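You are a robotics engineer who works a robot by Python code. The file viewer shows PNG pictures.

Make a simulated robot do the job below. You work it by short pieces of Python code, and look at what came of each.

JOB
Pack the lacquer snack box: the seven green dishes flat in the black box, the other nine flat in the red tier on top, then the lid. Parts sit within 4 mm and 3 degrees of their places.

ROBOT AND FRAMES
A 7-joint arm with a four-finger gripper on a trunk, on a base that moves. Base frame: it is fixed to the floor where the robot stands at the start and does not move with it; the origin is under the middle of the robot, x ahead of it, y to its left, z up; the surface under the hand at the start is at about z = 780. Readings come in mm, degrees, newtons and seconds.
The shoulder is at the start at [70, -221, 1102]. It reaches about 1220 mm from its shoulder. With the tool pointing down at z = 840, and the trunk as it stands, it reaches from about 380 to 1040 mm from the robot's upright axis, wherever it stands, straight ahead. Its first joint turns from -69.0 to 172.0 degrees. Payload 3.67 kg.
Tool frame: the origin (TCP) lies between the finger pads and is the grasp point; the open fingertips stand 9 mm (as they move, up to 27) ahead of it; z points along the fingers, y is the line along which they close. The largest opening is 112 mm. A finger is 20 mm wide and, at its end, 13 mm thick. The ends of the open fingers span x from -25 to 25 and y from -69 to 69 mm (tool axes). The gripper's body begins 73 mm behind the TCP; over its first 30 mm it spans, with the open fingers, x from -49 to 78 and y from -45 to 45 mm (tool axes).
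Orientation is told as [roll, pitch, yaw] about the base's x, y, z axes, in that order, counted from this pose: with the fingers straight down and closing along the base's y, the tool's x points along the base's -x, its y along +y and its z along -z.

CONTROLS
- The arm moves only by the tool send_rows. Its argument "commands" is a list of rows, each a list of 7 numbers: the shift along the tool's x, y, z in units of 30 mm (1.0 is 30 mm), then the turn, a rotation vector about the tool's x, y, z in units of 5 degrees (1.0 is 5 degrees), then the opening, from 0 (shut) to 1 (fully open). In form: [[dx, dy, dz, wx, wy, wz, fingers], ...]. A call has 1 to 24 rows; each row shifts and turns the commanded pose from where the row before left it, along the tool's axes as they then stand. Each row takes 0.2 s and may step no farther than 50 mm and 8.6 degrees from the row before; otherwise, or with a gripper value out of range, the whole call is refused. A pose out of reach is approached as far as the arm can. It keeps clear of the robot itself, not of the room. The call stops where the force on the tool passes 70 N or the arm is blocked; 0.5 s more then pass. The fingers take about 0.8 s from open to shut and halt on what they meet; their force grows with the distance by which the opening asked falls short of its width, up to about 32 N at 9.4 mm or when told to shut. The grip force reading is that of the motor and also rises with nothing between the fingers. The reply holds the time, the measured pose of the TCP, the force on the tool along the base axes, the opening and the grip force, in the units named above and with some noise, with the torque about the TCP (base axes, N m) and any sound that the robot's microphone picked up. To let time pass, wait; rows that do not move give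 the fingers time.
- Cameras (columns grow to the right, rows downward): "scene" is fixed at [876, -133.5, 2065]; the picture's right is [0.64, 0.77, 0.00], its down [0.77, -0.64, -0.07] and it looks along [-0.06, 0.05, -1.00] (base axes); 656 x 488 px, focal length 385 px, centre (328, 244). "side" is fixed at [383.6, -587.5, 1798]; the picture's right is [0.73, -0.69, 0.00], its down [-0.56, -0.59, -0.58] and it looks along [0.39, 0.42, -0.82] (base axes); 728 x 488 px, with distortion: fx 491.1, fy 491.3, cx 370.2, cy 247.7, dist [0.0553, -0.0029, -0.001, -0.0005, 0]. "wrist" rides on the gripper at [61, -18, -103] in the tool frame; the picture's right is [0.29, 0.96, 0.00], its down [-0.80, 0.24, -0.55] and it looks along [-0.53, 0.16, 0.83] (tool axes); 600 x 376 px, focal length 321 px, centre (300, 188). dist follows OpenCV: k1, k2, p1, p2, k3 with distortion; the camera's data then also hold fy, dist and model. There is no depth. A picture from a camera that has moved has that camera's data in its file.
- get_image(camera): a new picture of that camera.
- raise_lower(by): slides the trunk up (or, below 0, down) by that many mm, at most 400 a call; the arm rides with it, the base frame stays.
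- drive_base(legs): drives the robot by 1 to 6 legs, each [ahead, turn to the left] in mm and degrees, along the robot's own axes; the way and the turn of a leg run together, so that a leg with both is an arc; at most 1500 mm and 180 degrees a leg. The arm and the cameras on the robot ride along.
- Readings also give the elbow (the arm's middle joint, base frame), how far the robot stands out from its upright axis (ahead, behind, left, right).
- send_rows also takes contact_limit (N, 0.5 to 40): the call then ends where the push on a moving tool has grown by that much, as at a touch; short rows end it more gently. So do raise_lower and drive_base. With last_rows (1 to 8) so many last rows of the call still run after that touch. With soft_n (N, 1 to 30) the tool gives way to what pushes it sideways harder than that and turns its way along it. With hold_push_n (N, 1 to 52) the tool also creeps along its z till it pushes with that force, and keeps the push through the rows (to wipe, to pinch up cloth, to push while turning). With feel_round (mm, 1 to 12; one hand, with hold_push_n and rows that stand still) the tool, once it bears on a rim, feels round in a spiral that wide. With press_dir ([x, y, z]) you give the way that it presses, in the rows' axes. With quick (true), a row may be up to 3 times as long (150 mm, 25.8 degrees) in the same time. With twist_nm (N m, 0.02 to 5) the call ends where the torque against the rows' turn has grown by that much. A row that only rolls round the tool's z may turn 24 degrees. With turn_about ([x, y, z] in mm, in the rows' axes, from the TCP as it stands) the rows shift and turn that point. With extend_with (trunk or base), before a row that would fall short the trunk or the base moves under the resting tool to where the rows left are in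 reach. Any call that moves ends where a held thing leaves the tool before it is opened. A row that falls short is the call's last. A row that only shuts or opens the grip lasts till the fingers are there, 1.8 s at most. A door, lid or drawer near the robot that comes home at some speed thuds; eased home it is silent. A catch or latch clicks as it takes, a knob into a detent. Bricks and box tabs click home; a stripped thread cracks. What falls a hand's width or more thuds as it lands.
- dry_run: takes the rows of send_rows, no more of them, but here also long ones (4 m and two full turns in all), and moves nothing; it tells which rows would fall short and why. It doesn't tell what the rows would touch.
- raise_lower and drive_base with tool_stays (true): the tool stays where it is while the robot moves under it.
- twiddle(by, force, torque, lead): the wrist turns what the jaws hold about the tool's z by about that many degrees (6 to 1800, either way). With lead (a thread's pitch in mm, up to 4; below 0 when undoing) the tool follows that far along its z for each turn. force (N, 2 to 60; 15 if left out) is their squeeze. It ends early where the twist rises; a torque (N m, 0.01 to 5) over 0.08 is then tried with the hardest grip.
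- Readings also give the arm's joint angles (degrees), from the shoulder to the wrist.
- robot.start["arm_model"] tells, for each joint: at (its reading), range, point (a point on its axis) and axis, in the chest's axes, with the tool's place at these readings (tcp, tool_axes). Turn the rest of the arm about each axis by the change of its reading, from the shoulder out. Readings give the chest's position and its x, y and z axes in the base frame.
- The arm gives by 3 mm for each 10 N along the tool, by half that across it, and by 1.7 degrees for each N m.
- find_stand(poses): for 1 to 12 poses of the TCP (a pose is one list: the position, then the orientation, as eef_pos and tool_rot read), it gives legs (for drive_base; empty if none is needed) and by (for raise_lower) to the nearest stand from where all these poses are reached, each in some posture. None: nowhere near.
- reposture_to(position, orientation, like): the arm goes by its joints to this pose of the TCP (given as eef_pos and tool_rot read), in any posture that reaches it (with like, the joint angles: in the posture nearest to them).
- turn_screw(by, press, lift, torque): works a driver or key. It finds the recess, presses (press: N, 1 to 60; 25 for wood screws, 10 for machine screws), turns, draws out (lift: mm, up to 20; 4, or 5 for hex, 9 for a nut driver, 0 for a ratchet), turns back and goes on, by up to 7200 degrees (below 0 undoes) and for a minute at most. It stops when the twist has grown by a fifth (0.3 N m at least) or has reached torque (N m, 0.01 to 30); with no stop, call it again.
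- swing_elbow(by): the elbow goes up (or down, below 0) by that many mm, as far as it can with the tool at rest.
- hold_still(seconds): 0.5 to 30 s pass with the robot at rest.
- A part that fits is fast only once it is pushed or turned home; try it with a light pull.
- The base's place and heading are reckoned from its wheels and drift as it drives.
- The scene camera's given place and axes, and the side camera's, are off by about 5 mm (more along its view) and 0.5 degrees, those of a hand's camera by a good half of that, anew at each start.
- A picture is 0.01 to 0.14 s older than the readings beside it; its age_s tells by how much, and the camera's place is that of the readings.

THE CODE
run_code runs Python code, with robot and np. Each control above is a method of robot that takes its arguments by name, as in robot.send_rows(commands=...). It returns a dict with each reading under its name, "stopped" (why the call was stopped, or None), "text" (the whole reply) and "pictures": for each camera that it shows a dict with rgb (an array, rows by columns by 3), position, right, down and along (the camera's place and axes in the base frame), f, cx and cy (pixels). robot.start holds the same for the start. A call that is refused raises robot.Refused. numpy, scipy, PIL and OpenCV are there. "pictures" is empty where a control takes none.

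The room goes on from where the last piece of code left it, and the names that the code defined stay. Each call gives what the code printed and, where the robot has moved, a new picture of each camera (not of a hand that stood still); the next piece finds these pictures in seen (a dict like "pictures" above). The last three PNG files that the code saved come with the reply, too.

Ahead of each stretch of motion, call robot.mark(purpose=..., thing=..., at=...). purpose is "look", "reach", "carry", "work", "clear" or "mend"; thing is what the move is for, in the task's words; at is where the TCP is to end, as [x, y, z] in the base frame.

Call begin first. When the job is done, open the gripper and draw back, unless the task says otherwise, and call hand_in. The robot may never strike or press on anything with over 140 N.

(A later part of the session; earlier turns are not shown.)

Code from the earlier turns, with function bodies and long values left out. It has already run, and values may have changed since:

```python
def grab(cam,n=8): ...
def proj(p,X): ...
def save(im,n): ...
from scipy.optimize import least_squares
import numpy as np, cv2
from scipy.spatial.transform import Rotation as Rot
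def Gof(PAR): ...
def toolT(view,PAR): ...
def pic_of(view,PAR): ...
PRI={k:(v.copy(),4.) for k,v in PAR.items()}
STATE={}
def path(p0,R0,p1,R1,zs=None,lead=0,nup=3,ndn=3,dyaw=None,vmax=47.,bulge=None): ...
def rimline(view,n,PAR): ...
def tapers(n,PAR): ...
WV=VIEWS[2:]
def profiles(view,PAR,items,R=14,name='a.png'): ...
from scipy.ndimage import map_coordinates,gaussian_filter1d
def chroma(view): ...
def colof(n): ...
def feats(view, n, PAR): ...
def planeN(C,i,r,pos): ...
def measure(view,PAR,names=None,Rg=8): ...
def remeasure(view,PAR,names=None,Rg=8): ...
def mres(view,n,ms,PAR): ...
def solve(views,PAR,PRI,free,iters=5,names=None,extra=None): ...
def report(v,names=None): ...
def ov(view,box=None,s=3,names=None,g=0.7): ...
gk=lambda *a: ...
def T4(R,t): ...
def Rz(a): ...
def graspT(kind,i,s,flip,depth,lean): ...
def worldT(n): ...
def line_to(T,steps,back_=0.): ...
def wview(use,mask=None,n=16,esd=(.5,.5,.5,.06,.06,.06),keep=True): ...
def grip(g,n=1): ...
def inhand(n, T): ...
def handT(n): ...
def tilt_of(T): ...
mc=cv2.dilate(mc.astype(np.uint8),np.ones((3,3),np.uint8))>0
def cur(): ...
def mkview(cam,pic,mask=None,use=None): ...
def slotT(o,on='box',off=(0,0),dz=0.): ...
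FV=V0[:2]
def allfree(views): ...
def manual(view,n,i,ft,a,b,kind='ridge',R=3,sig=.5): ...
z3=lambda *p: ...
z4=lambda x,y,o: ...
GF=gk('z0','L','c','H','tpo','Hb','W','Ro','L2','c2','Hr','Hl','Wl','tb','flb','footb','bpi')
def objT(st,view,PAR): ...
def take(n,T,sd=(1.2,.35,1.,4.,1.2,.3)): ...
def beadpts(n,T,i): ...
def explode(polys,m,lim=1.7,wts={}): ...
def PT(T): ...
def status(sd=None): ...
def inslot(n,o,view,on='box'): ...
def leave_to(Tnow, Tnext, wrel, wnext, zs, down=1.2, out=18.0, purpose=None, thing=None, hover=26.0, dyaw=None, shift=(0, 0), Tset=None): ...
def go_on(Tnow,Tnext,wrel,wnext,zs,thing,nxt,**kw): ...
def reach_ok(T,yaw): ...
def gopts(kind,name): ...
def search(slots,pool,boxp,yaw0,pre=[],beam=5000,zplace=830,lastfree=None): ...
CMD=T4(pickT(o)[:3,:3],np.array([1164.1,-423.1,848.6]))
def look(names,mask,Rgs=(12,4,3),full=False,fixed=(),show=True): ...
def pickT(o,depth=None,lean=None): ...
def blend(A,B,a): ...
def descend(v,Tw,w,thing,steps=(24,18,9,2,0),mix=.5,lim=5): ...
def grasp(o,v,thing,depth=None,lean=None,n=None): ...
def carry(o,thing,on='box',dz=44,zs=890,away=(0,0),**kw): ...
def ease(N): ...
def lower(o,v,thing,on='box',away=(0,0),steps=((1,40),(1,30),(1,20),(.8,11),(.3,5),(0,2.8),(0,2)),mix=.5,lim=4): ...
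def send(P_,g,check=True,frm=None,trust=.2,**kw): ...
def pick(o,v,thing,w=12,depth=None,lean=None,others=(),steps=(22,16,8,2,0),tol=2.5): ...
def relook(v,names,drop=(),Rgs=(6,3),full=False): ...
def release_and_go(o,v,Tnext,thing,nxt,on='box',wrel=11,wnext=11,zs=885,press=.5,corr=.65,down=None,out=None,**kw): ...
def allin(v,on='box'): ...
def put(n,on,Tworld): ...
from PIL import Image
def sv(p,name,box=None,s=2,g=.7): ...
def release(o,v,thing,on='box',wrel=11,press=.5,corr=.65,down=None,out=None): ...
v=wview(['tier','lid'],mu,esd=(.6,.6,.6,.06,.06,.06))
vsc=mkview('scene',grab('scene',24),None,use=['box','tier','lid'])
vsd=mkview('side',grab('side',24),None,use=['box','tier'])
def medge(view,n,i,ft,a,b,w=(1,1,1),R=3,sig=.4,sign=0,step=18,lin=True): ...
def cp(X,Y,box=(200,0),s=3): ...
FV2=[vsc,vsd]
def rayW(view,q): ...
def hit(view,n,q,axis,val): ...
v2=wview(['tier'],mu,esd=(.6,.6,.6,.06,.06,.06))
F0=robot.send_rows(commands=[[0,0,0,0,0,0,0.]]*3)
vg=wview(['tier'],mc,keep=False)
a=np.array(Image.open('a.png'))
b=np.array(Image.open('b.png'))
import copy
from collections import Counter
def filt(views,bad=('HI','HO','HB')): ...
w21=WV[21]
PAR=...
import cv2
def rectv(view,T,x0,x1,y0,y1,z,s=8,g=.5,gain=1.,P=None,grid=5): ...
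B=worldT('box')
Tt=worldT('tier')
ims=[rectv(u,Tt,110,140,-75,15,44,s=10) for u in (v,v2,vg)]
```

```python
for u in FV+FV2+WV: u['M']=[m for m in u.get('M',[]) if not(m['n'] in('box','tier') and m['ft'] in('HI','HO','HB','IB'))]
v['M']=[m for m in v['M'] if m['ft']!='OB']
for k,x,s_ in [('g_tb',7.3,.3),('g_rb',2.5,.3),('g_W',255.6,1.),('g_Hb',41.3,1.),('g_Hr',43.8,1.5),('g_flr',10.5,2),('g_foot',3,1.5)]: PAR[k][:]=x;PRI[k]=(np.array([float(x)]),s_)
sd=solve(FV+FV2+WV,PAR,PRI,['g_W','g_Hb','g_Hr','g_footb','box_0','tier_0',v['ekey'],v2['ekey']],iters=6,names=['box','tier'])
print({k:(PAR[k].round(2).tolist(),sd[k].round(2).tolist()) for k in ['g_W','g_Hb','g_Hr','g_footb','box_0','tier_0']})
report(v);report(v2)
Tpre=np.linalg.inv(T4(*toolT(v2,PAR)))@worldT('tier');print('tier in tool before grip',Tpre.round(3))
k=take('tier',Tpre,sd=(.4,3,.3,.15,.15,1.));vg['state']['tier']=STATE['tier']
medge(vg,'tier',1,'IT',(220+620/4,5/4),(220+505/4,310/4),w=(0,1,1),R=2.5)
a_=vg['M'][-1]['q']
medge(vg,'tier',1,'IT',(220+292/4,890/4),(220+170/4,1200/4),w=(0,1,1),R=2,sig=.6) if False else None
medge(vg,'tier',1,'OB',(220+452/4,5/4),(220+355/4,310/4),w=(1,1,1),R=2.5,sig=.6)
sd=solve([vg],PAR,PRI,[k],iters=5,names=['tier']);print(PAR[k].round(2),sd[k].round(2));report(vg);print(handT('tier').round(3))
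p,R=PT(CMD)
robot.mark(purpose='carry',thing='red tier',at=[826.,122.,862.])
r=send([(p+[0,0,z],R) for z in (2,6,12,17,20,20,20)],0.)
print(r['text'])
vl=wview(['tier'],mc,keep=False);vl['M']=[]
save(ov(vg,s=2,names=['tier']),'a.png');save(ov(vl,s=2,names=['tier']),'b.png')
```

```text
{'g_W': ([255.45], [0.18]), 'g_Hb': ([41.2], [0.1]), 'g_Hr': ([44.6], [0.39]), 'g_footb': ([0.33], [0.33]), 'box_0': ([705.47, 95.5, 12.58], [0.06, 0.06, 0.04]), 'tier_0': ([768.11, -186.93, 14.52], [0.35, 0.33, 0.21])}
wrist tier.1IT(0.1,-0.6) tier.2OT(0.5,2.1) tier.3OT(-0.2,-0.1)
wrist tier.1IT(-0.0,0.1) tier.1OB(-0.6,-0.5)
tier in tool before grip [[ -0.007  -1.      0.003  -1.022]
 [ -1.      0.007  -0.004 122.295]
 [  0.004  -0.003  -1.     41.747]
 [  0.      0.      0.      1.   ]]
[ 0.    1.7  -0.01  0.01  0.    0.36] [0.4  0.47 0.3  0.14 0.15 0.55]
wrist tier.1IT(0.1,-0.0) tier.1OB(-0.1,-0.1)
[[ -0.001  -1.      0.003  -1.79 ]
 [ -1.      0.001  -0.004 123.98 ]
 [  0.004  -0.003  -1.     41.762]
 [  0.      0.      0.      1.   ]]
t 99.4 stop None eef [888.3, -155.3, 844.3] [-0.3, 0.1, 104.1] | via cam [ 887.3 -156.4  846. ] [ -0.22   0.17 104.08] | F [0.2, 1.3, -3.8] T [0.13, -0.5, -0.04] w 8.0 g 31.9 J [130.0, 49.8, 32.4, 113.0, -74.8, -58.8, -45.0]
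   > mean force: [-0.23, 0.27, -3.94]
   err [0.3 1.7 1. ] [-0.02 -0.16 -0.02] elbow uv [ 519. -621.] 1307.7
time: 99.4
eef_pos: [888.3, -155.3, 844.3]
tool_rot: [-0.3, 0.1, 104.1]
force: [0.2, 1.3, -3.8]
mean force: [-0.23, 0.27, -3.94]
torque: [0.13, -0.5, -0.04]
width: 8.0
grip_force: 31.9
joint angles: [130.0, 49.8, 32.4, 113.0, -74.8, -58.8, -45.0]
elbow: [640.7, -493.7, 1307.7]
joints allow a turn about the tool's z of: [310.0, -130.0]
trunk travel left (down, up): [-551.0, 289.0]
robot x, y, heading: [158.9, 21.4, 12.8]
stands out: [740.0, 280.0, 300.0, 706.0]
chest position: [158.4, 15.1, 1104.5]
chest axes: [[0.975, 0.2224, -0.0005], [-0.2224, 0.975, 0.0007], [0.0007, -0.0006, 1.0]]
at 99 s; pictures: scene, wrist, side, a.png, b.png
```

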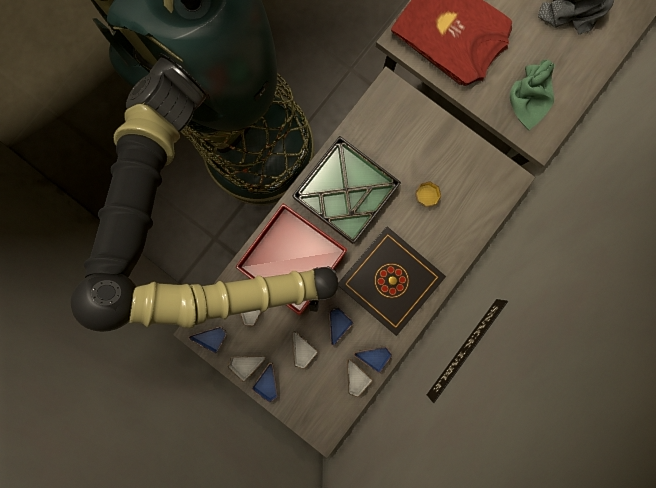

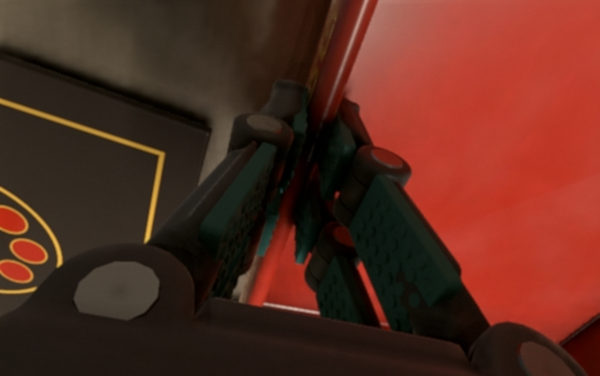

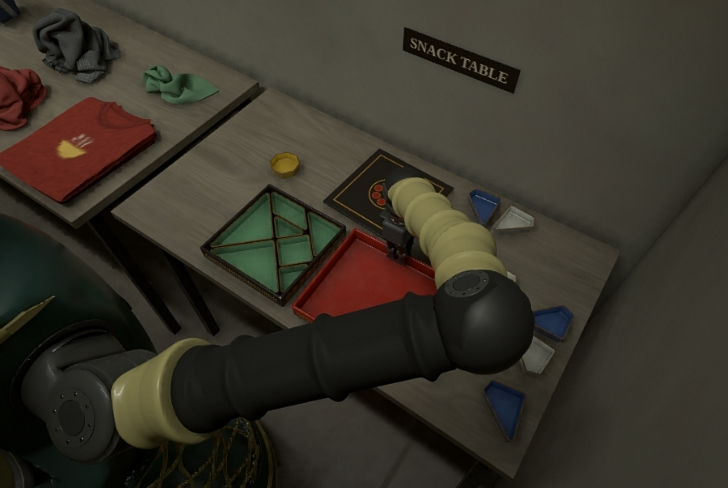

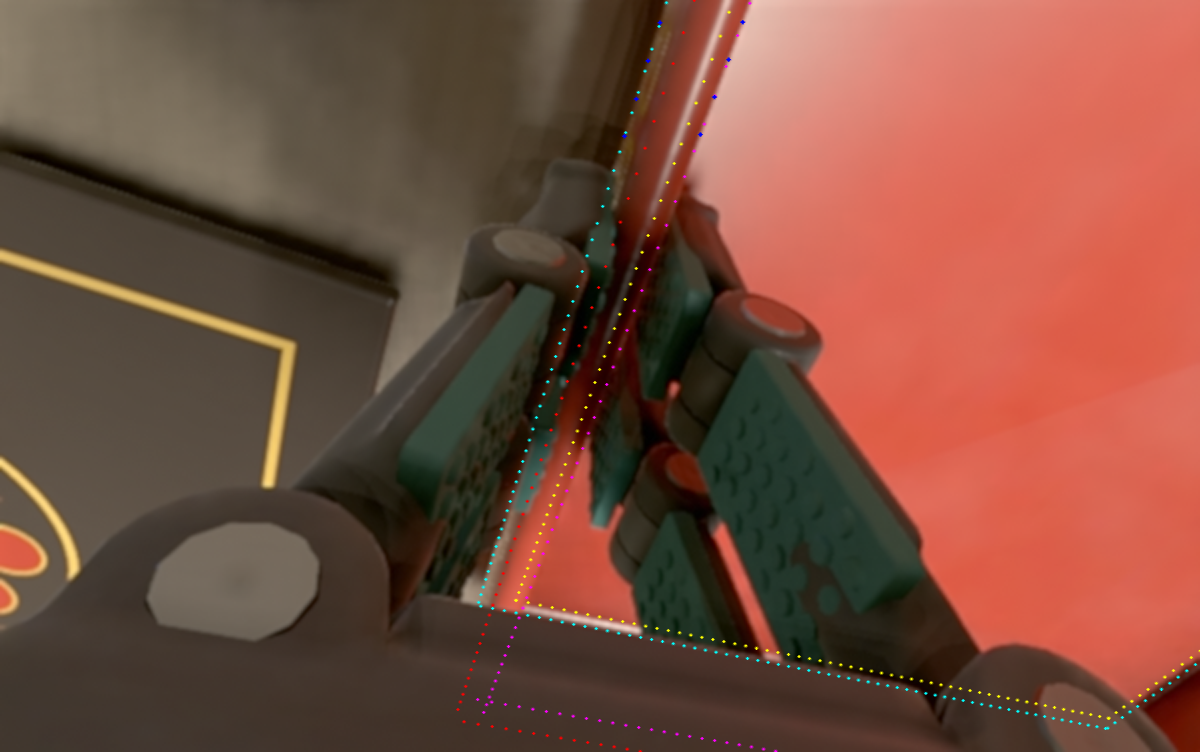

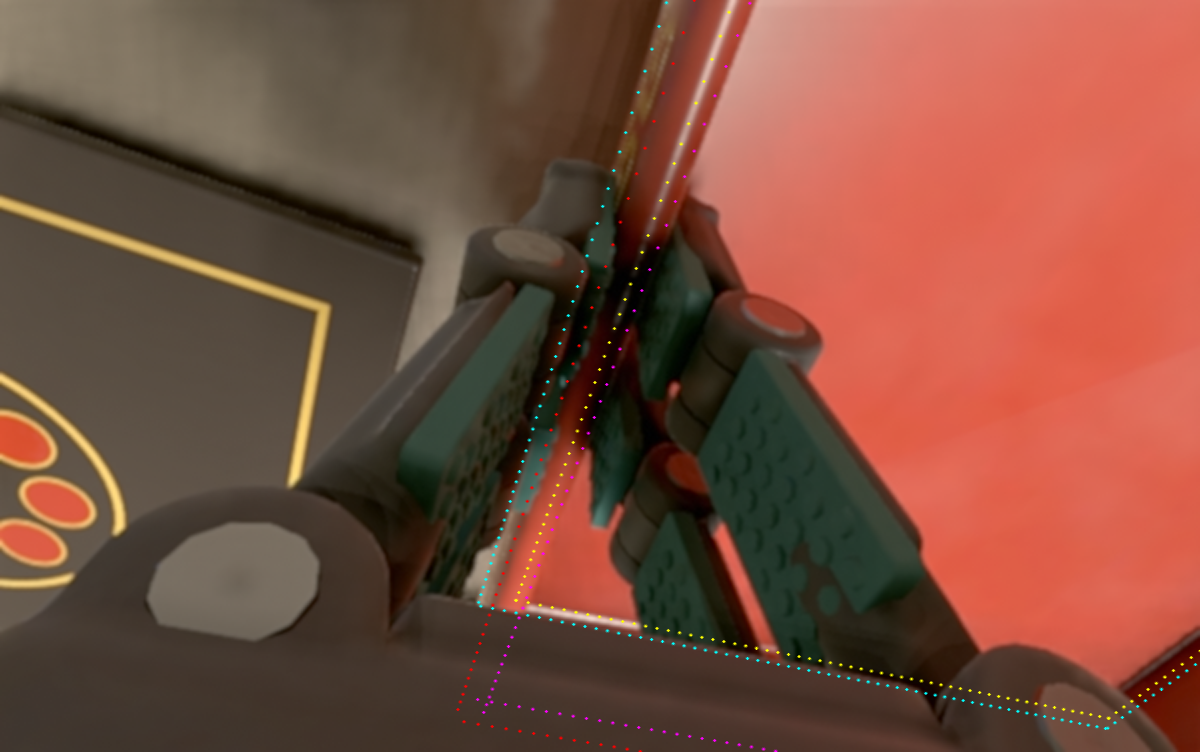

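```python
def epts(view,a,b,w=(1,1,1),R=3,kind='edge',sign=0,K=None):
    a,b=np.array(a,float),np.array(b,float);L=np.linalg.norm(b-a);e=(b-a)/L;nn=np.array([-e[1],e[0]]);im=(view['pic']['rgb']/255.)@np.array(w,float);pts=[];K=K or max(2,int(L/18))
    for s_ in np.array_split(np.arange(1,L-1),K):
        offs=np.arange(-R-1.5,R+1.51,.1);Pq=a+s_[:,None,None]*e+offs[None,:,None]*nn;pr=map_coordinates(im,[Pq[...,1]-.5,Pq[...,0]-.5],order=3,mode='nearest').mean(0)
        if kind=='edge': g=np.gradient(gaussian_filter1d(pr,3,mode='nearest'));g=np.abs(g) if sign==0 else g*sign
        else: g=gaussian_filter1d(pr,3,mode='nearest')
        g[np.abs(offs)>R]=-9;pts.append(a+s_.mean()*e+offs[np.argmax(g)]*nn)
    return np.array(pts)
def tierpts(u,dn=0,dl=0):
    return dict(IT=epts(u,(375.5,1),(347,77),w=(0,1,1),R=4),IT2=epts(u,(291,232),(264,298),w=(0,1,0),R=3,sign=0),OB=epts(u,(332,1),(308,77),R=3.5),
      left=epts(u,(268,304.5+dl),(318,313.5+dl),w=(0,1,1),R=3,kind='ridge'),near=epts(u,(572,349+dn),(599,328+dn),w=(1,1,1),R=7,K=2))
Ag=tierpts(vg);Al=tierpts(vl,dn=-7,dl=-1)
for k_ in Ag: print(k_,Ag[k_].round(1).tolist(),Al[k_].round(1).tolist())
ZF=dict(IT=43,IT2=43,OB=4,left=11,near=10)
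def hitT(view,T,q,z):
    o_,d=rayW(view,q);Ti=np.linalg.inv(T);o2=Ti[:3,:3]@o_+Ti[:3,3];d2=Ti[:3,:3]@d;return o2+d2*(z-o2[2])/d2[2]
AX=dict(IT=0,IT2=0,OB=0,left=1,near=0)
Hg=handT('tier');Tg_=T4(*toolT(vg,PAR))@Hg
REF={k_:np.array([hitT(vg,Tg_,q,ZF[k_]) for q in Ag[k_]]) for k_ in Ag}
for k_ in REF: print(k_,REF[k_][:,AX[k_]].round(2))
def sag(u,A,keys=('IT','OB','left','near')):
    Tt=T4(*toolT(u,PAR));c=np.array([0,0,12.])
    def H(x): return T4(Rot.from_rotvec(np.radians(x[3:])).as_matrix(),c+x[:3]-Rot.from_rotvec(np.radians(x[3:])).as_matrix()@c)@Hg
    def f(x):
        r=[x/np.array([.15,.3,.5,5,1,.3])]
        for k_ in keys: r.append((np.array([hitT(u,Tt@H(x),q,ZF[k_]) for q in A[k_]])[:,AX[k_]]-REF[k_][:,AX[k_]].mean())/(.15 if k_[0] in 'IO' else .4))
        return np.concatenate(r)
    s=least_squares(f,np.zeros(6));print('in-hand change',s.x.round(2),'res',np.round(s.fun[6:],1));return H(s.x)
Hl_=sag(vl,Al);print(Hl_.round(3));print('tilt',tilt_of(T4(*toolT(vl,PAR))@Hl_))
```

```text
IT [[371.5, 10.7], [364.4, 29.4], [357.5, 48.2], [350.4, 66.9]] [[373.9, 11.6], [366.8, 30.3], [359.6, 49.0], [352.5, 67.7]]
IT2 [[284.8, 243.0], [274.6, 264.2], [268.5, 286.5]] [[286.2, 243.5], [275.1, 264.4], [269.7, 287.0]]
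OB [[330.0, 11.4], [324.1, 30.5], [318.3, 49.1], [312.6, 67.2]] [[328.6, 10.9], [322.8, 30.1], [317.0, 48.7], [311.7, 66.9]]
left [[280.6, 307.8], [304.7, 312.4]] [[280.6, 306.7], [304.8, 310.7]]
near [[578.9, 343.2], [592.5, 333.8]] [[574.9, 331.0], [588.0, 321.0]]
IT [120.54 120.57 120.54 120.56]
IT2 [120.38 121.32 120.35]
OB [127.77 127.75 127.73 127.75]
left [115.78 115.66]
near [-114.8  -115.22]
in-hand change [ 0.    0.26 -0.13  1.77  0.11  0.03] res [-0.1 -0.1 -0.1 -0.   0.7  0.1  0.  -0.9  0.1 -0.1 -0.2  0.2]
[[ -0.001  -1.      0.001  -1.787]
 [ -1.      0.001   0.027 123.259]
 [ -0.027  -0.001  -1.     45.452]
 [  0.      0.      0.      1.   ]]
tilt [ 0.33885653 -1.74960379]
at 99 s; pictures: none, as the robot has not moved
```

```python
k=take('tier',Hl_,sd=(.5,.3,.4,.3,.15,.2))
G=Gof(PAR);B=worldT('box')
def tierT(dz,off=(0,0),dyaw=0): return worldT('box')@T4(Rz(dyaw),[off[0],off[1],Gof(PAR)['Hb']+dz])   # dz: foot bottom over the box rim
Tq=tierT(7)@np.linalg.inv(handT('tier'));print(Tq.round(3))
P_=path(*PT(CMD),*PT(Tq),zs=Tq[2,3]+13,lead=3,nup=4,vmax=38.);print(len(P_),[p[0].round().tolist() for p in P_])
robot.mark(purpose='carry',thing='red tier',at=(Tq[:3,3]-[0,0,10.4]).round(1).tolist())
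r=send(P_,0.)
vh=wview(['tier','box'],mc,keep=False,esd=(.6,.6,.6,.06,.06,.06));vh['M']=[]
Ah=tierpts(vh,dn=-7,dl=-1);Hh=sag(vh,Ah);print('tier in box frame',(np.linalg.inv(B)@T4(*toolT(vh,PAR))@Hh).round(3))
save(ov(vh,s=2,names=['tier','box']),'a.png')
```

```text
[[  0.217  -0.976  -0.026 827.332]
 [ -0.976  -0.217  -0.007 120.842]
 [  0.001   0.027  -1.    872.53 ]
 [  0.      0.      0.      1.   ]]
14 [[888.0, -157.0, 851.0], [888.0, -157.0, 865.0], [888.0, -157.0, 879.0], [886.0, -150.0, 886.0], [881.0, -129.0, 886.0], [874.0, -94.0, 886.0], [866.0, -58.0, 886.0], [858.0, -23.0, 886.0], [851.0, 13.0, 886.0], [843.0, 48.0, 886.0], [835.0, 83.0, 886.0], [830.0, 106.0, 882.0], [828.0, 118.0, 876.0], [827.0, 121.0, 873.0]]
t 103.2 stop None eef [827.4, 121.0, 871.2] [1.3, 0.4, 102.9] | via cam [826.8 120.4 873. ] [  1.54   0.33 102.78] | F [-0.6, 0.3, -4.0] T [0.11, -0.56, -0.02] w 8.0 g 31.6 J [123.7, 23.3, 46.1, 109.6, -64.3, -56.5, -24.2]
   err [-0.2 -0.1 -0.4] [-0.25 -0.08  0.23] elbow uv [ 651. -418.] 1354.6
in-hand change [ 0.01  0.13 -0.62  1.84  0.26 -0.03] res [-0.5 -0.5 -0.4 -0.4  0.7  0.4  0.2  0.4  0.  -0.3 -0.6  0.2]
tier in box frame [[ 1.    -0.005 -0.002 -0.076]
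 [ 0.005  1.     0.007 -0.988]
 [ 0.002 -0.007  1.    48.035]
 [ 0.     0.     0.     1.   ]]
at 103 s; pictures: scene, wrist, side, a.png
```

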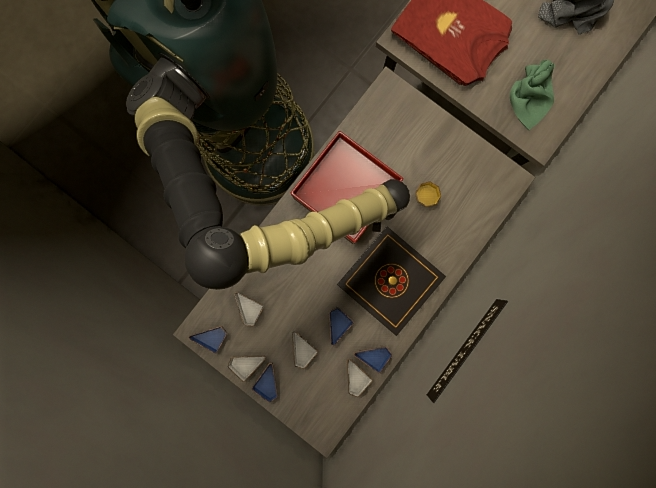

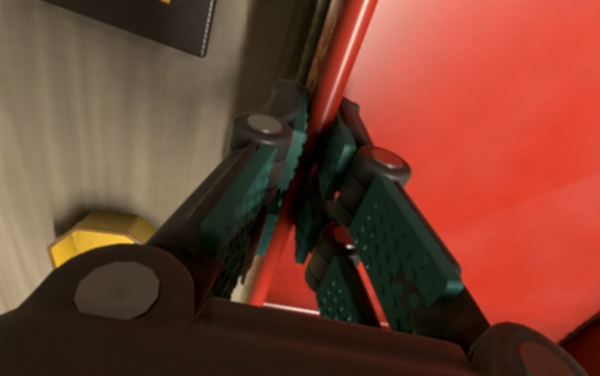

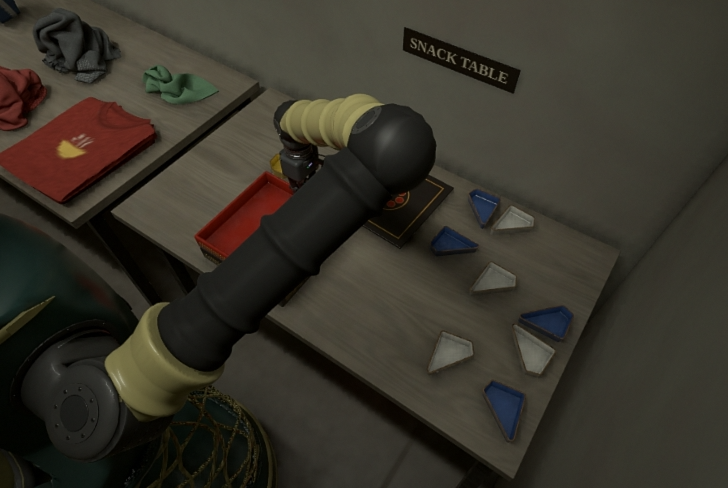

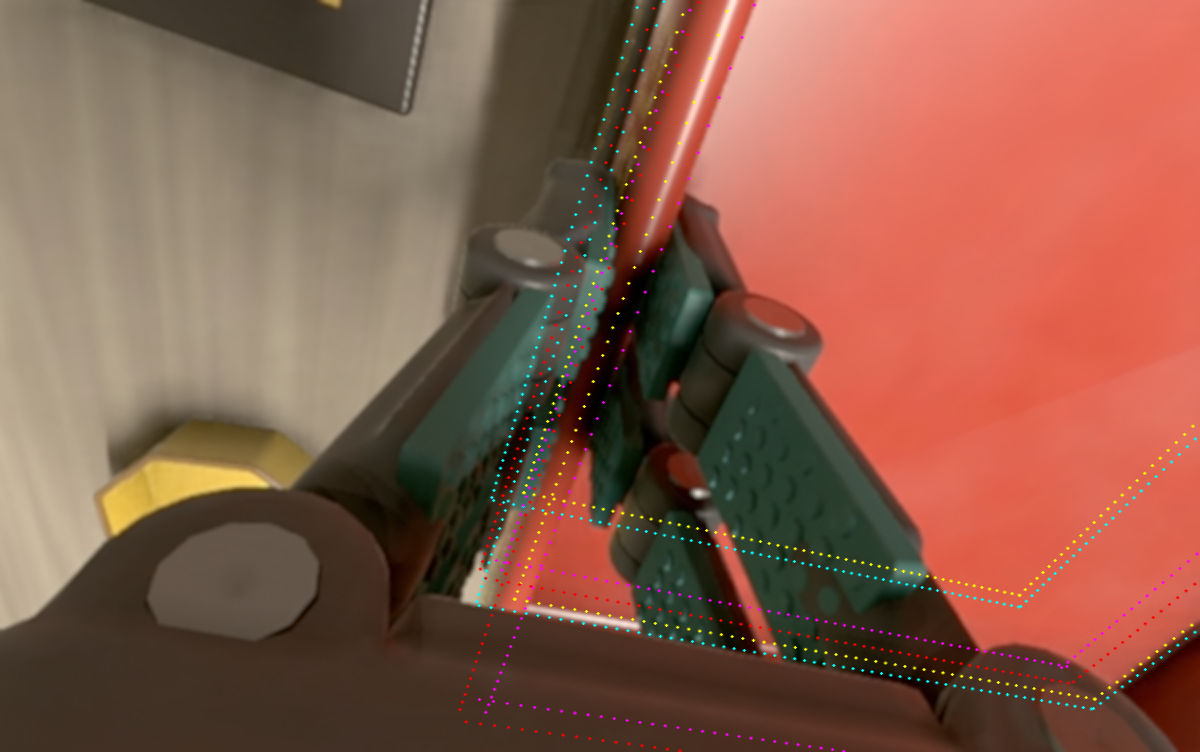

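```python
hs=mkview('scene',grab('scene',24),None,use=['tier','box']);hd=mkview('side',grab('side',24),None,use=['tier','box'])
B=worldT('box');G=Gof(PAR);zt=48+G['Hr']-1.5
a=rectv(vsc,B,-145,145,-145,145,G['Hb']-1.5,s=2.7,g=.6,grid=20);b=rectv(hs,B,-145,145,-145,145,zt,s=2.7,g=.6,grid=20)
def sq_(im,w,s=2.7,c=(0,255,0)):
    a_=int(round((145-w)*s));b_=int(round((145+w)*s))
    for t in range(a_,b_,6):
        for (x,y) in [(t,a_),(t,b_),(a_,t),(b_,t)]: im[y,x]=c
    return im
Image.fromarray(np.hstack([sq_(a,127.7),sq_(b,127.7)])).save('a.png')
a=rectv(vsd,B,-145,145,-145,145,G['Hb']-1.5,s=2.7,g=.5,grid=20,gain=1.5);b=rectv(hd,B,-145,145,-145,145,zt,s=2.7,g=.5,grid=20,gain=1.5)
Image.fromarray(np.hstack([sq_(a,127.7),sq_(b,127.7)])).save('b.png')
Image.fromarray(np.hstack([rectv(vh,B,115,145,-85,-15,z,s=12,gain=1.5) for z in (51,40,2)])).save('c.png')
print((np.linalg.inv(B)@np.r_[pic_of(vh,PAR)['position'],1]).round(1))
```

```text
[144.5 -60.4 190.8   1. ]
at 103 s; pictures: a.png, b.png, c.png
```

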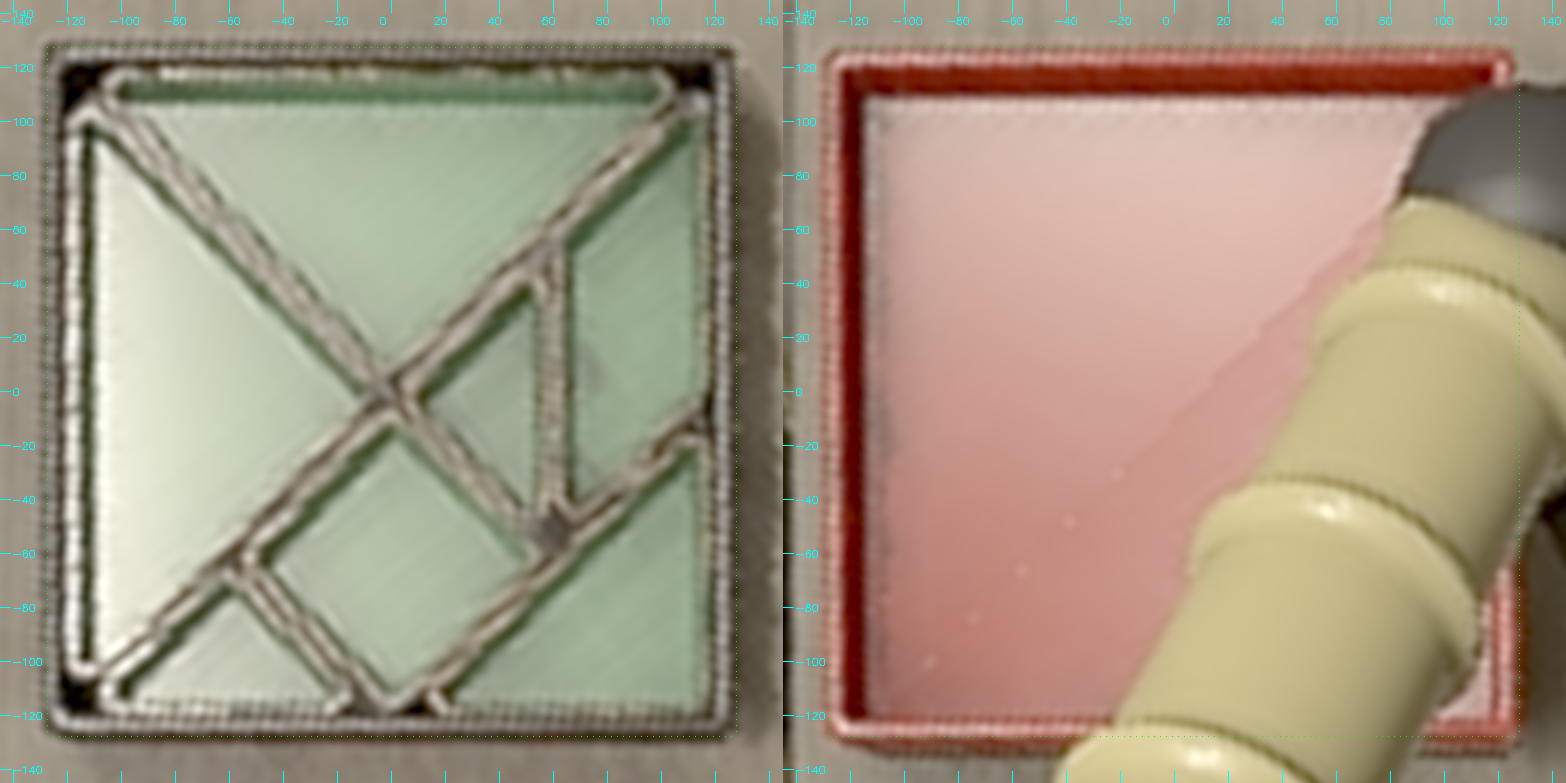

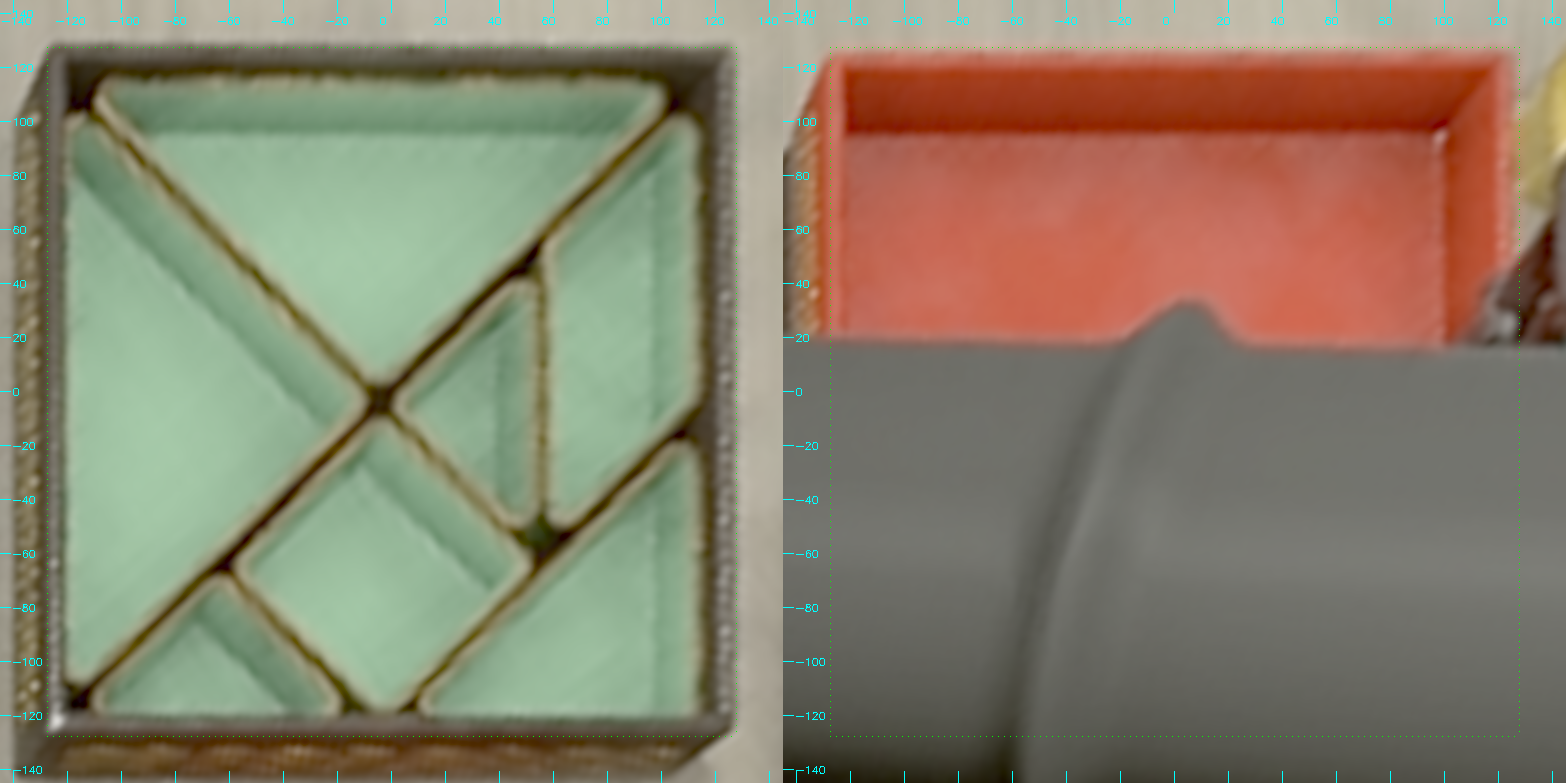

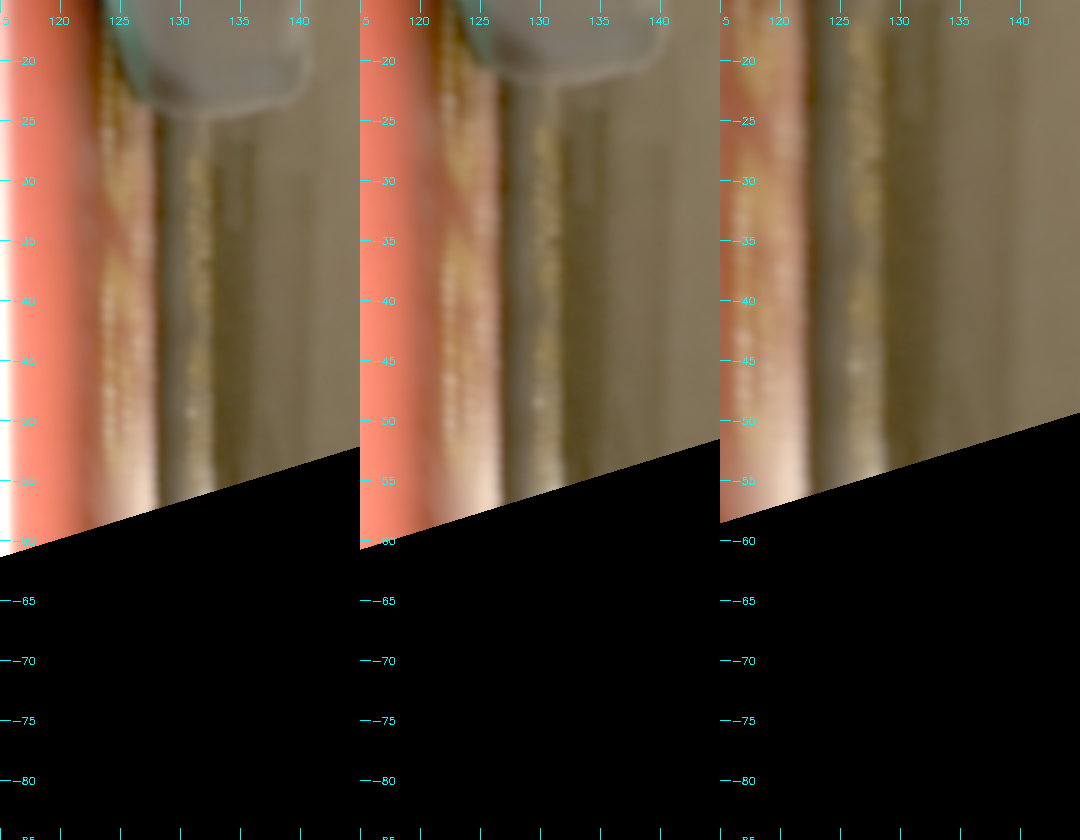

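```python
def prof(view,T,side,z,s0,s1,d0=112,d1=136,w=(0,1,1),P=None):
    p=pic_of(view,PAR if P is None else P);d=np.arange(d0,d1,.1);s=np.arange(s0,s1,.5);D_,S_=np.meshgrid(d,s)
    X,Y={0:(S_,-D_),1:(D_,S_),2:(S_,D_),3:(-D_,S_)}[side]
    q=proj(p,np.stack([X,Y,X*0+z],-1).reshape(-1,3)@T[:3,:3].T+T[:3,3]);im=(view['pic']['rgb']/255.)@np.array(w,float)
    return d,map_coordinates(im,[q[:,1]-.5,q[:,0]-.5],order=3).reshape(X.shape).mean(0)
def ridge(view,T,side,z,s0,s1,lo=120.5,hi=127.5,w=(0,1,1)):
    d,p=prof(view,T,side,z,s0,s1,w=w);c=-np.gradient(np.gradient(gaussian_filter1d(p,8,mode='nearest')));c[(d<lo)|(d>hi)]=-9;return round(d[np.argmax(c)],1)
SEG=[(0,-115,-75),(0,-75,-35),(1,-115,-85),(2,-115,-55),(2,-55,5),(2,5,60),(2,60,110),(3,-115,-55),(3,-55,0),(3,0,55),(3,55,115)]
for sg in SEG: print(sg,'box',ridge(vsc,B,sg[0],G['Hb']-.3,*sg[1:]),'tier',ridge(hs,B,sg[0],48+G['Hr']-.3,*sg[1:]))
def edge(view,T,side,z,s0,s1,lo=124,hi=131,w=(1,1,1)):
    d,p=prof(view,T,side,z,s0,s1,w=w);c=np.abs(np.gradient(gaussian_filter1d(p,5,mode='nearest')));c[(d<lo)|(d>hi)]=-9;return round(d[np.argmax(c)],1)
for sg in [(2,-115,-55),(2,-55,5),(2,5,60),(2,60,110),(1,85,115)]: print('side',sg,'box',edge(vsd,B,sg[0],G['Hb']-1.2,*sg[1:]),'tier',edge(hd,B,sg[0],48+G['Hr']-1.2,*sg[1:],w=(0,1,1)))
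for s0 in (-52,-42,-32): print('wrist',s0,'tier',edge(vh,B,1,51.5,s0,s0+10,lo=126,hi=130),'box',edge(vh,B,1,1.,s0,s0+10,lo=126.5,hi=131))
```

```text
(0, -115, -75) box 124.0 tier 125.5
(0, -75, -35) box 124.1 tier 125.4
(1, -115, -85) box 122.7 tier 122.4
(2, -115, -55) box 124.8 tier 122.6
(2, -55, 5) box 124.6 tier 122.8
(2, 5, 60) box 124.3 tier 122.9
(2, 60, 110) box 124.1 tier 123.0
(3, -115, -55) box 125.6 tier 125.5
(3, -55, 0) box 125.6 tier 125.7
(3, 0, 55) box 125.5 tier 125.8
(3, 55, 115) box 125.4 tier 126.0
side (2, -115, -55) box 128.8 tier 125.8
side (2, -55, 5) box 128.4 tier 125.9
side (2, 5, 60) box 128.2 tier 126.1
side (2, 60, 110) box 127.8 tier 126.4
side (1, 85, 115) box 127.5 tier 126.0
wrist -52 tier 127.8 box 128.3
wrist -42 tier 127.7 box 128.3
wrist -32 tier 127.7 box 128.2
at 103 s; pictures: none, as the robot has not moved
```

```python
Dt=np.linalg.inv(B)@T4(*toolT(vh,PAR))@Hh
Dm=Dt.copy();Dm[:2,3]=(-.5,-1.45)     # measured pose of the tier in the box frame
Tcur=B@Dm
Hc=np.linalg.inv(blend(CMD,T4(*toolT(vh,PAR)),.7))@Tcur;F=blend(CMD,T4(*toolT(vh,PAR)),.7)
P_=[PT(tierT(dz)@np.linalg.inv(Hc)) for dz in (5,3.5,2,1,0,-1,-2,-3,-4,-5,-6)]
robot.mark(purpose='carry',thing='red tier',at=P_[-3][0].round(1).tolist())
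r=send(P_,0.,frm=F,contact_limit=3.)
print(r['text'])
vk=wview(['tier','box'],mc,keep=False,esd=(.6,.6,.6,.06,.06,.06));vk['M']=[]
Ak=tierpts(vk,dn=-5,dl=-1);Hk=sag(vk,Ak);print('tier in box frame',(np.linalg.inv(B)@T4(*toolT(vk,PAR))@Hk).round(3))
Image.fromarray(np.hstack([rectv(vk,B,115,145,-60,-15,z,s=12,gain=1.5) for z in (41,2)])).save('c.png')
```

```text
t 105.9 stop stopped in row 11: the force on the tool changed by as much as was asked; the commanded pose now lies on the row's line, as far along as the tool got eef [827.1, 121.7, 861.7] [1.5, -0.2, 102.4] | via cam [826.6 120.9 862.6] [  1.61  -0.14 102.25] | F [1.5, 1.3, -4.2] T [0.12, -0.55, 0.06] w 8.0 g 32.3 J [123.2, 23.2, 45.6, 109.6, -64.6, -55.4, -23.8]
   STOPPED
   err [-0.9 -0.2  1.5] [-0.13 -0.07 -0.06] elbow uv [ 650. -416.] 1351.6
time: 105.9
eef_pos: [827.1, 121.7, 861.7]
tool_rot: [1.5, -0.2, 102.4]
force: [1.5, 1.3, -4.2]
torque: [0.12, -0.55, 0.06]
width: 8.0
grip_force: 32.3
joint angles: [123.2, 23.2, 45.6, 109.6, -64.6, -55.4, -23.8]
elbow: [724.2, -265.6, 1351.6]
joints allow a turn about the tool's z of: [250.0, -150.0]
trunk travel left (down, up): [-551.0, 289.0]
robot x, y, heading: [158.9, 21.4, 12.8]
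stands out: [745.0, 280.0, 300.0, 494.0]
chest position: [157.6, 17.2, 1102.1]
chest axes: [[0.975, 0.2224, -0.0005], [-0.2224, 0.975, 0.0003], [0.0006, -0.0002, 1.0]]
stopped in row 11: the force on the tool changed by as much as was asked; the commanded pose now lies on the row's line, as far along as the tool got
in-hand change [ 0.03  0.01 -1.35  1.39  0.64 -0.17] res [-1.  -0.9 -0.9 -1.   1.1  0.9  1.   1.1 -0.1 -0.5 -0.5 -0.3]
tier in box frame [[ 1.     0.002  0.007 -0.32 ]
 [-0.002  1.     0.005  0.639]
 [-0.007 -0.006  1.    39.941]
 [ 0.     0.     0.     1.   ]]
at 106 s; pictures: scene, wrist, side, c.png
```

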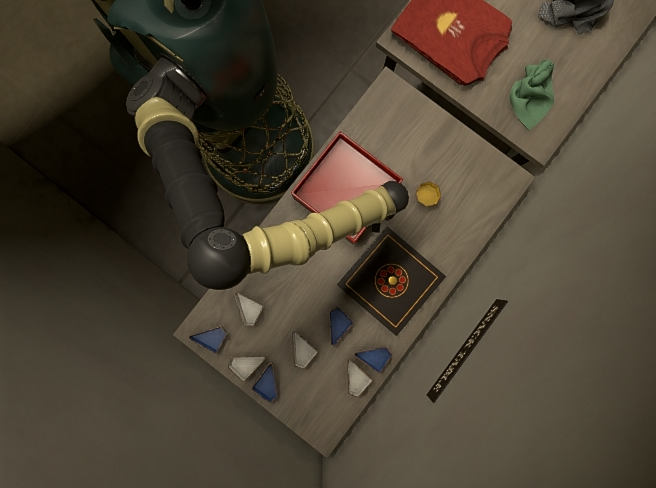

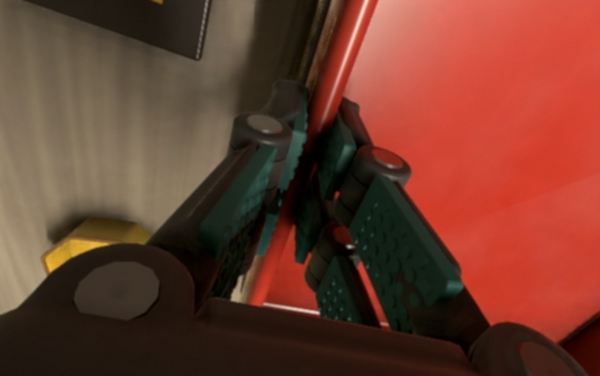

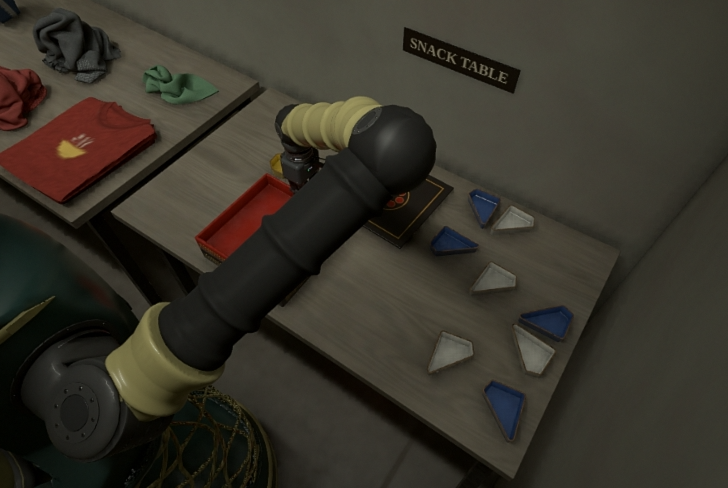

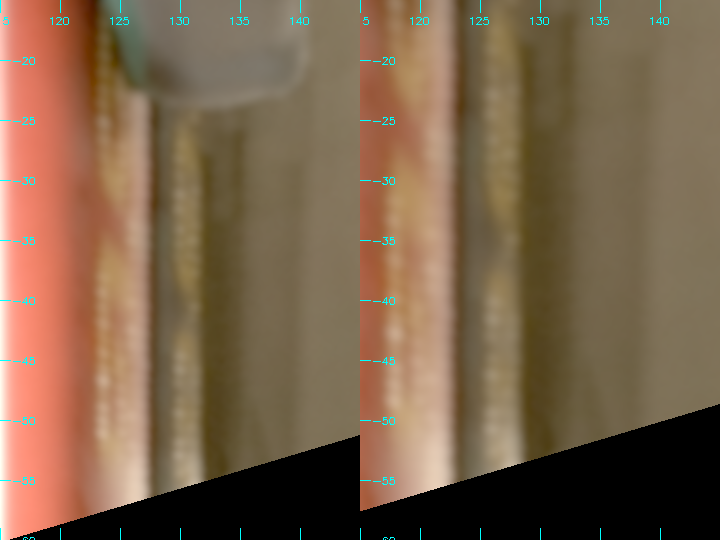

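```python
T1=CMD@Hl_@np.linalg.inv(Hg);T1[2,3]-=1.8
print(CMD[:3,3].round(1),T1[:3,3].round(1),tilt_of(T1@Hg))
P_=[PT(blend(CMD,T1,a)) for a in (.35,.7,1,1,1,1)]
robot.mark(purpose='carry',thing='red tier',at=T1[:3,3].round(1).tolist())
r=send(P_,0.,check=False)
vk=wview(['tier','box'],mc,keep=False,esd=(.6,.6,.6,.06,.06,.06));vk['M']=[]
Ak=tierpts(vk,dn=0,dl=0);print({k_:Ak[k_].round(1).tolist() for k_ in('near','left','IT')});Hk=sag(vk,Ak);print('tier in box frame',(np.linalg.inv(B)@T4(*toolT(vk,PAR))@Hk).round(3))
print((np.linalg.inv(B)@T4(*toolT(vk,PAR))@Hg).round(3))
for s0 in (-50,-42,-32): print('wrist',s0,'tier',edge(vk,B,1,41,s0,s0+10,lo=126,hi=129.5),'box',edge(vk,B,1,1.,s0,s0+10,lo=126.5,hi=131))
```

```text
[827.7 121.5 860.7] [827.1 121.4 859. ] [0.32960093 0.16303681]
t 107.1 stop None eef [827.9, 121.2, 861.5] [0.8, 0.1, 102.3] | via cam [826.5 122.4 862.4] [  0.91  -0.01 102.23] | F [2.5, 1.5, -2.6] T [-0.16, -0.11, 0.04] w 8.0 g 31.2 J [123.4, 22.9, 45.3, 110.0, -65.3, -54.8, -23.1]
   > mean force: [3.11, 1.54, -1.22]
   err [0.1 0.4 3. ] [-0.38  0.97 -0.04] elbow uv [ 649. -415.] 1350.4
{'near': [[574.9, 338.0], [587.9, 327.9]], 'left': [[280.8, 306.7], [304.9, 310.9]], 'IT': [[373.1, 11.3], [366.0, 30.0], [358.9, 48.7], [351.9, 67.4]]}
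in-hand change [ 0.03  0.02 -0.77  1.02  0.47 -0.11] res [-0.7 -0.6 -0.5 -0.6  0.6  0.6  0.6  0.9 -0.1 -0.4 -1.   0.4]
tier in box frame [[ 1.     0.003  0.002  0.406]
 [-0.003  1.     0.005  1.16 ]
 [-0.002 -0.005  1.    38.458]
 [ 0.     0.     0.     1.   ]]
[[ 1.     0.005  0.019 -0.097]
 [-0.005  1.    -0.003  1.691]
 [-0.019  0.003  1.    39.913]
 [ 0.     0.     0.     1.   ]]
wrist -50 tier 127.9 box 128.7
wrist -42 tier 128.0 box 128.7
wrist -32 tier 128.0 box 128.7
at 107 s; pictures: scene, wrist, side
```

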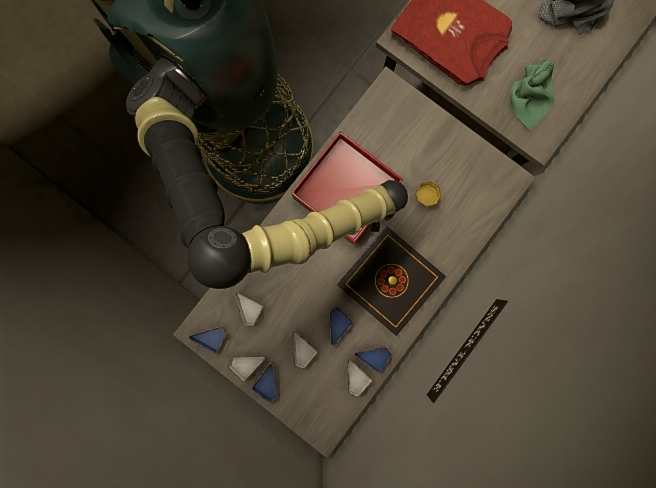

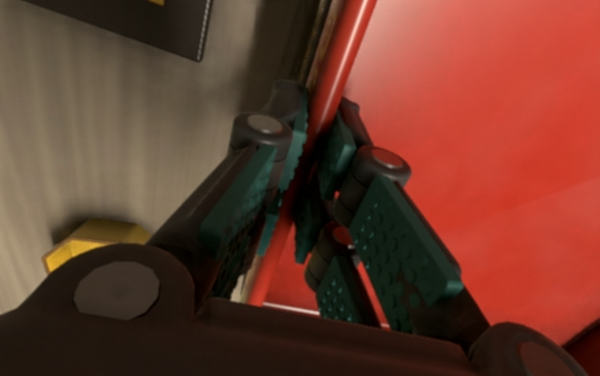

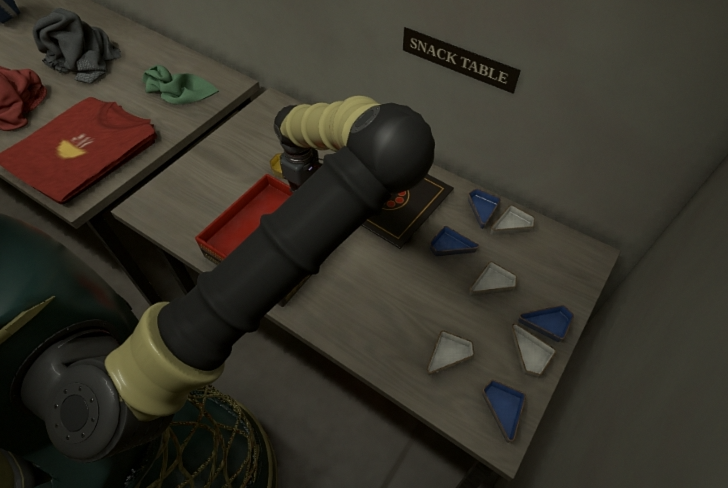

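```python
hs=mkview('scene',grab('scene',24),None,use=['tier','box']);hd=mkview('side',grab('side',24),None,use=['tier','box'])
for sg in SEG: print(sg,'box',ridge(vsc,B,sg[0],G['Hb']-.3,*sg[1:]),'tier',ridge(hs,B,sg[0],37.8+G['Hr']-.3,*sg[1:]))
for sg in [(2,-115,-55),(2,-55,5),(2,5,60),(2,60,110),(1,85,115)]: print('side',sg,'box',edge(vsd,B,sg[0],G['Hb']-1.2,*sg[1:]),'tier',edge(hd,B,sg[0],37.8+G['Hr']-1.2,*sg[1:],w=(0,1,1)))
sv(hd['pic'],'a.png',box=(185,165,325,315),s=7,g=.55)
```

```text
(0, -115, -75) box 124.0 tier 123.5
(0, -75, -35) box 124.1 tier 123.9
(1, -115, -85) box 122.7 tier 121.7
(2, -115, -55) box 124.8 tier 124.7
(2, -55, 5) box 124.6 tier 124.2
(2, 5, 60) box 124.3 tier 123.9
(2, 60, 110) box 124.1 tier 123.5
(3, -115, -55) box 125.6 tier 126.1
(3, -55, 0) box 125.6 tier 125.8
(3, 0, 55) box 125.5 tier 125.6
(3, 55, 115) box 125.4 tier 125.3
side (2, -115, -55) box 128.8 tier 128.0
side (2, -55, 5) box 128.4 tier 127.6
side (2, 5, 60) box 128.2 tier 127.0
side (2, 60, 110) box 127.8 tier 126.6
side (1, 85, 115) box 127.5 tier 126.6
at 107 s; pictures: a.png
```

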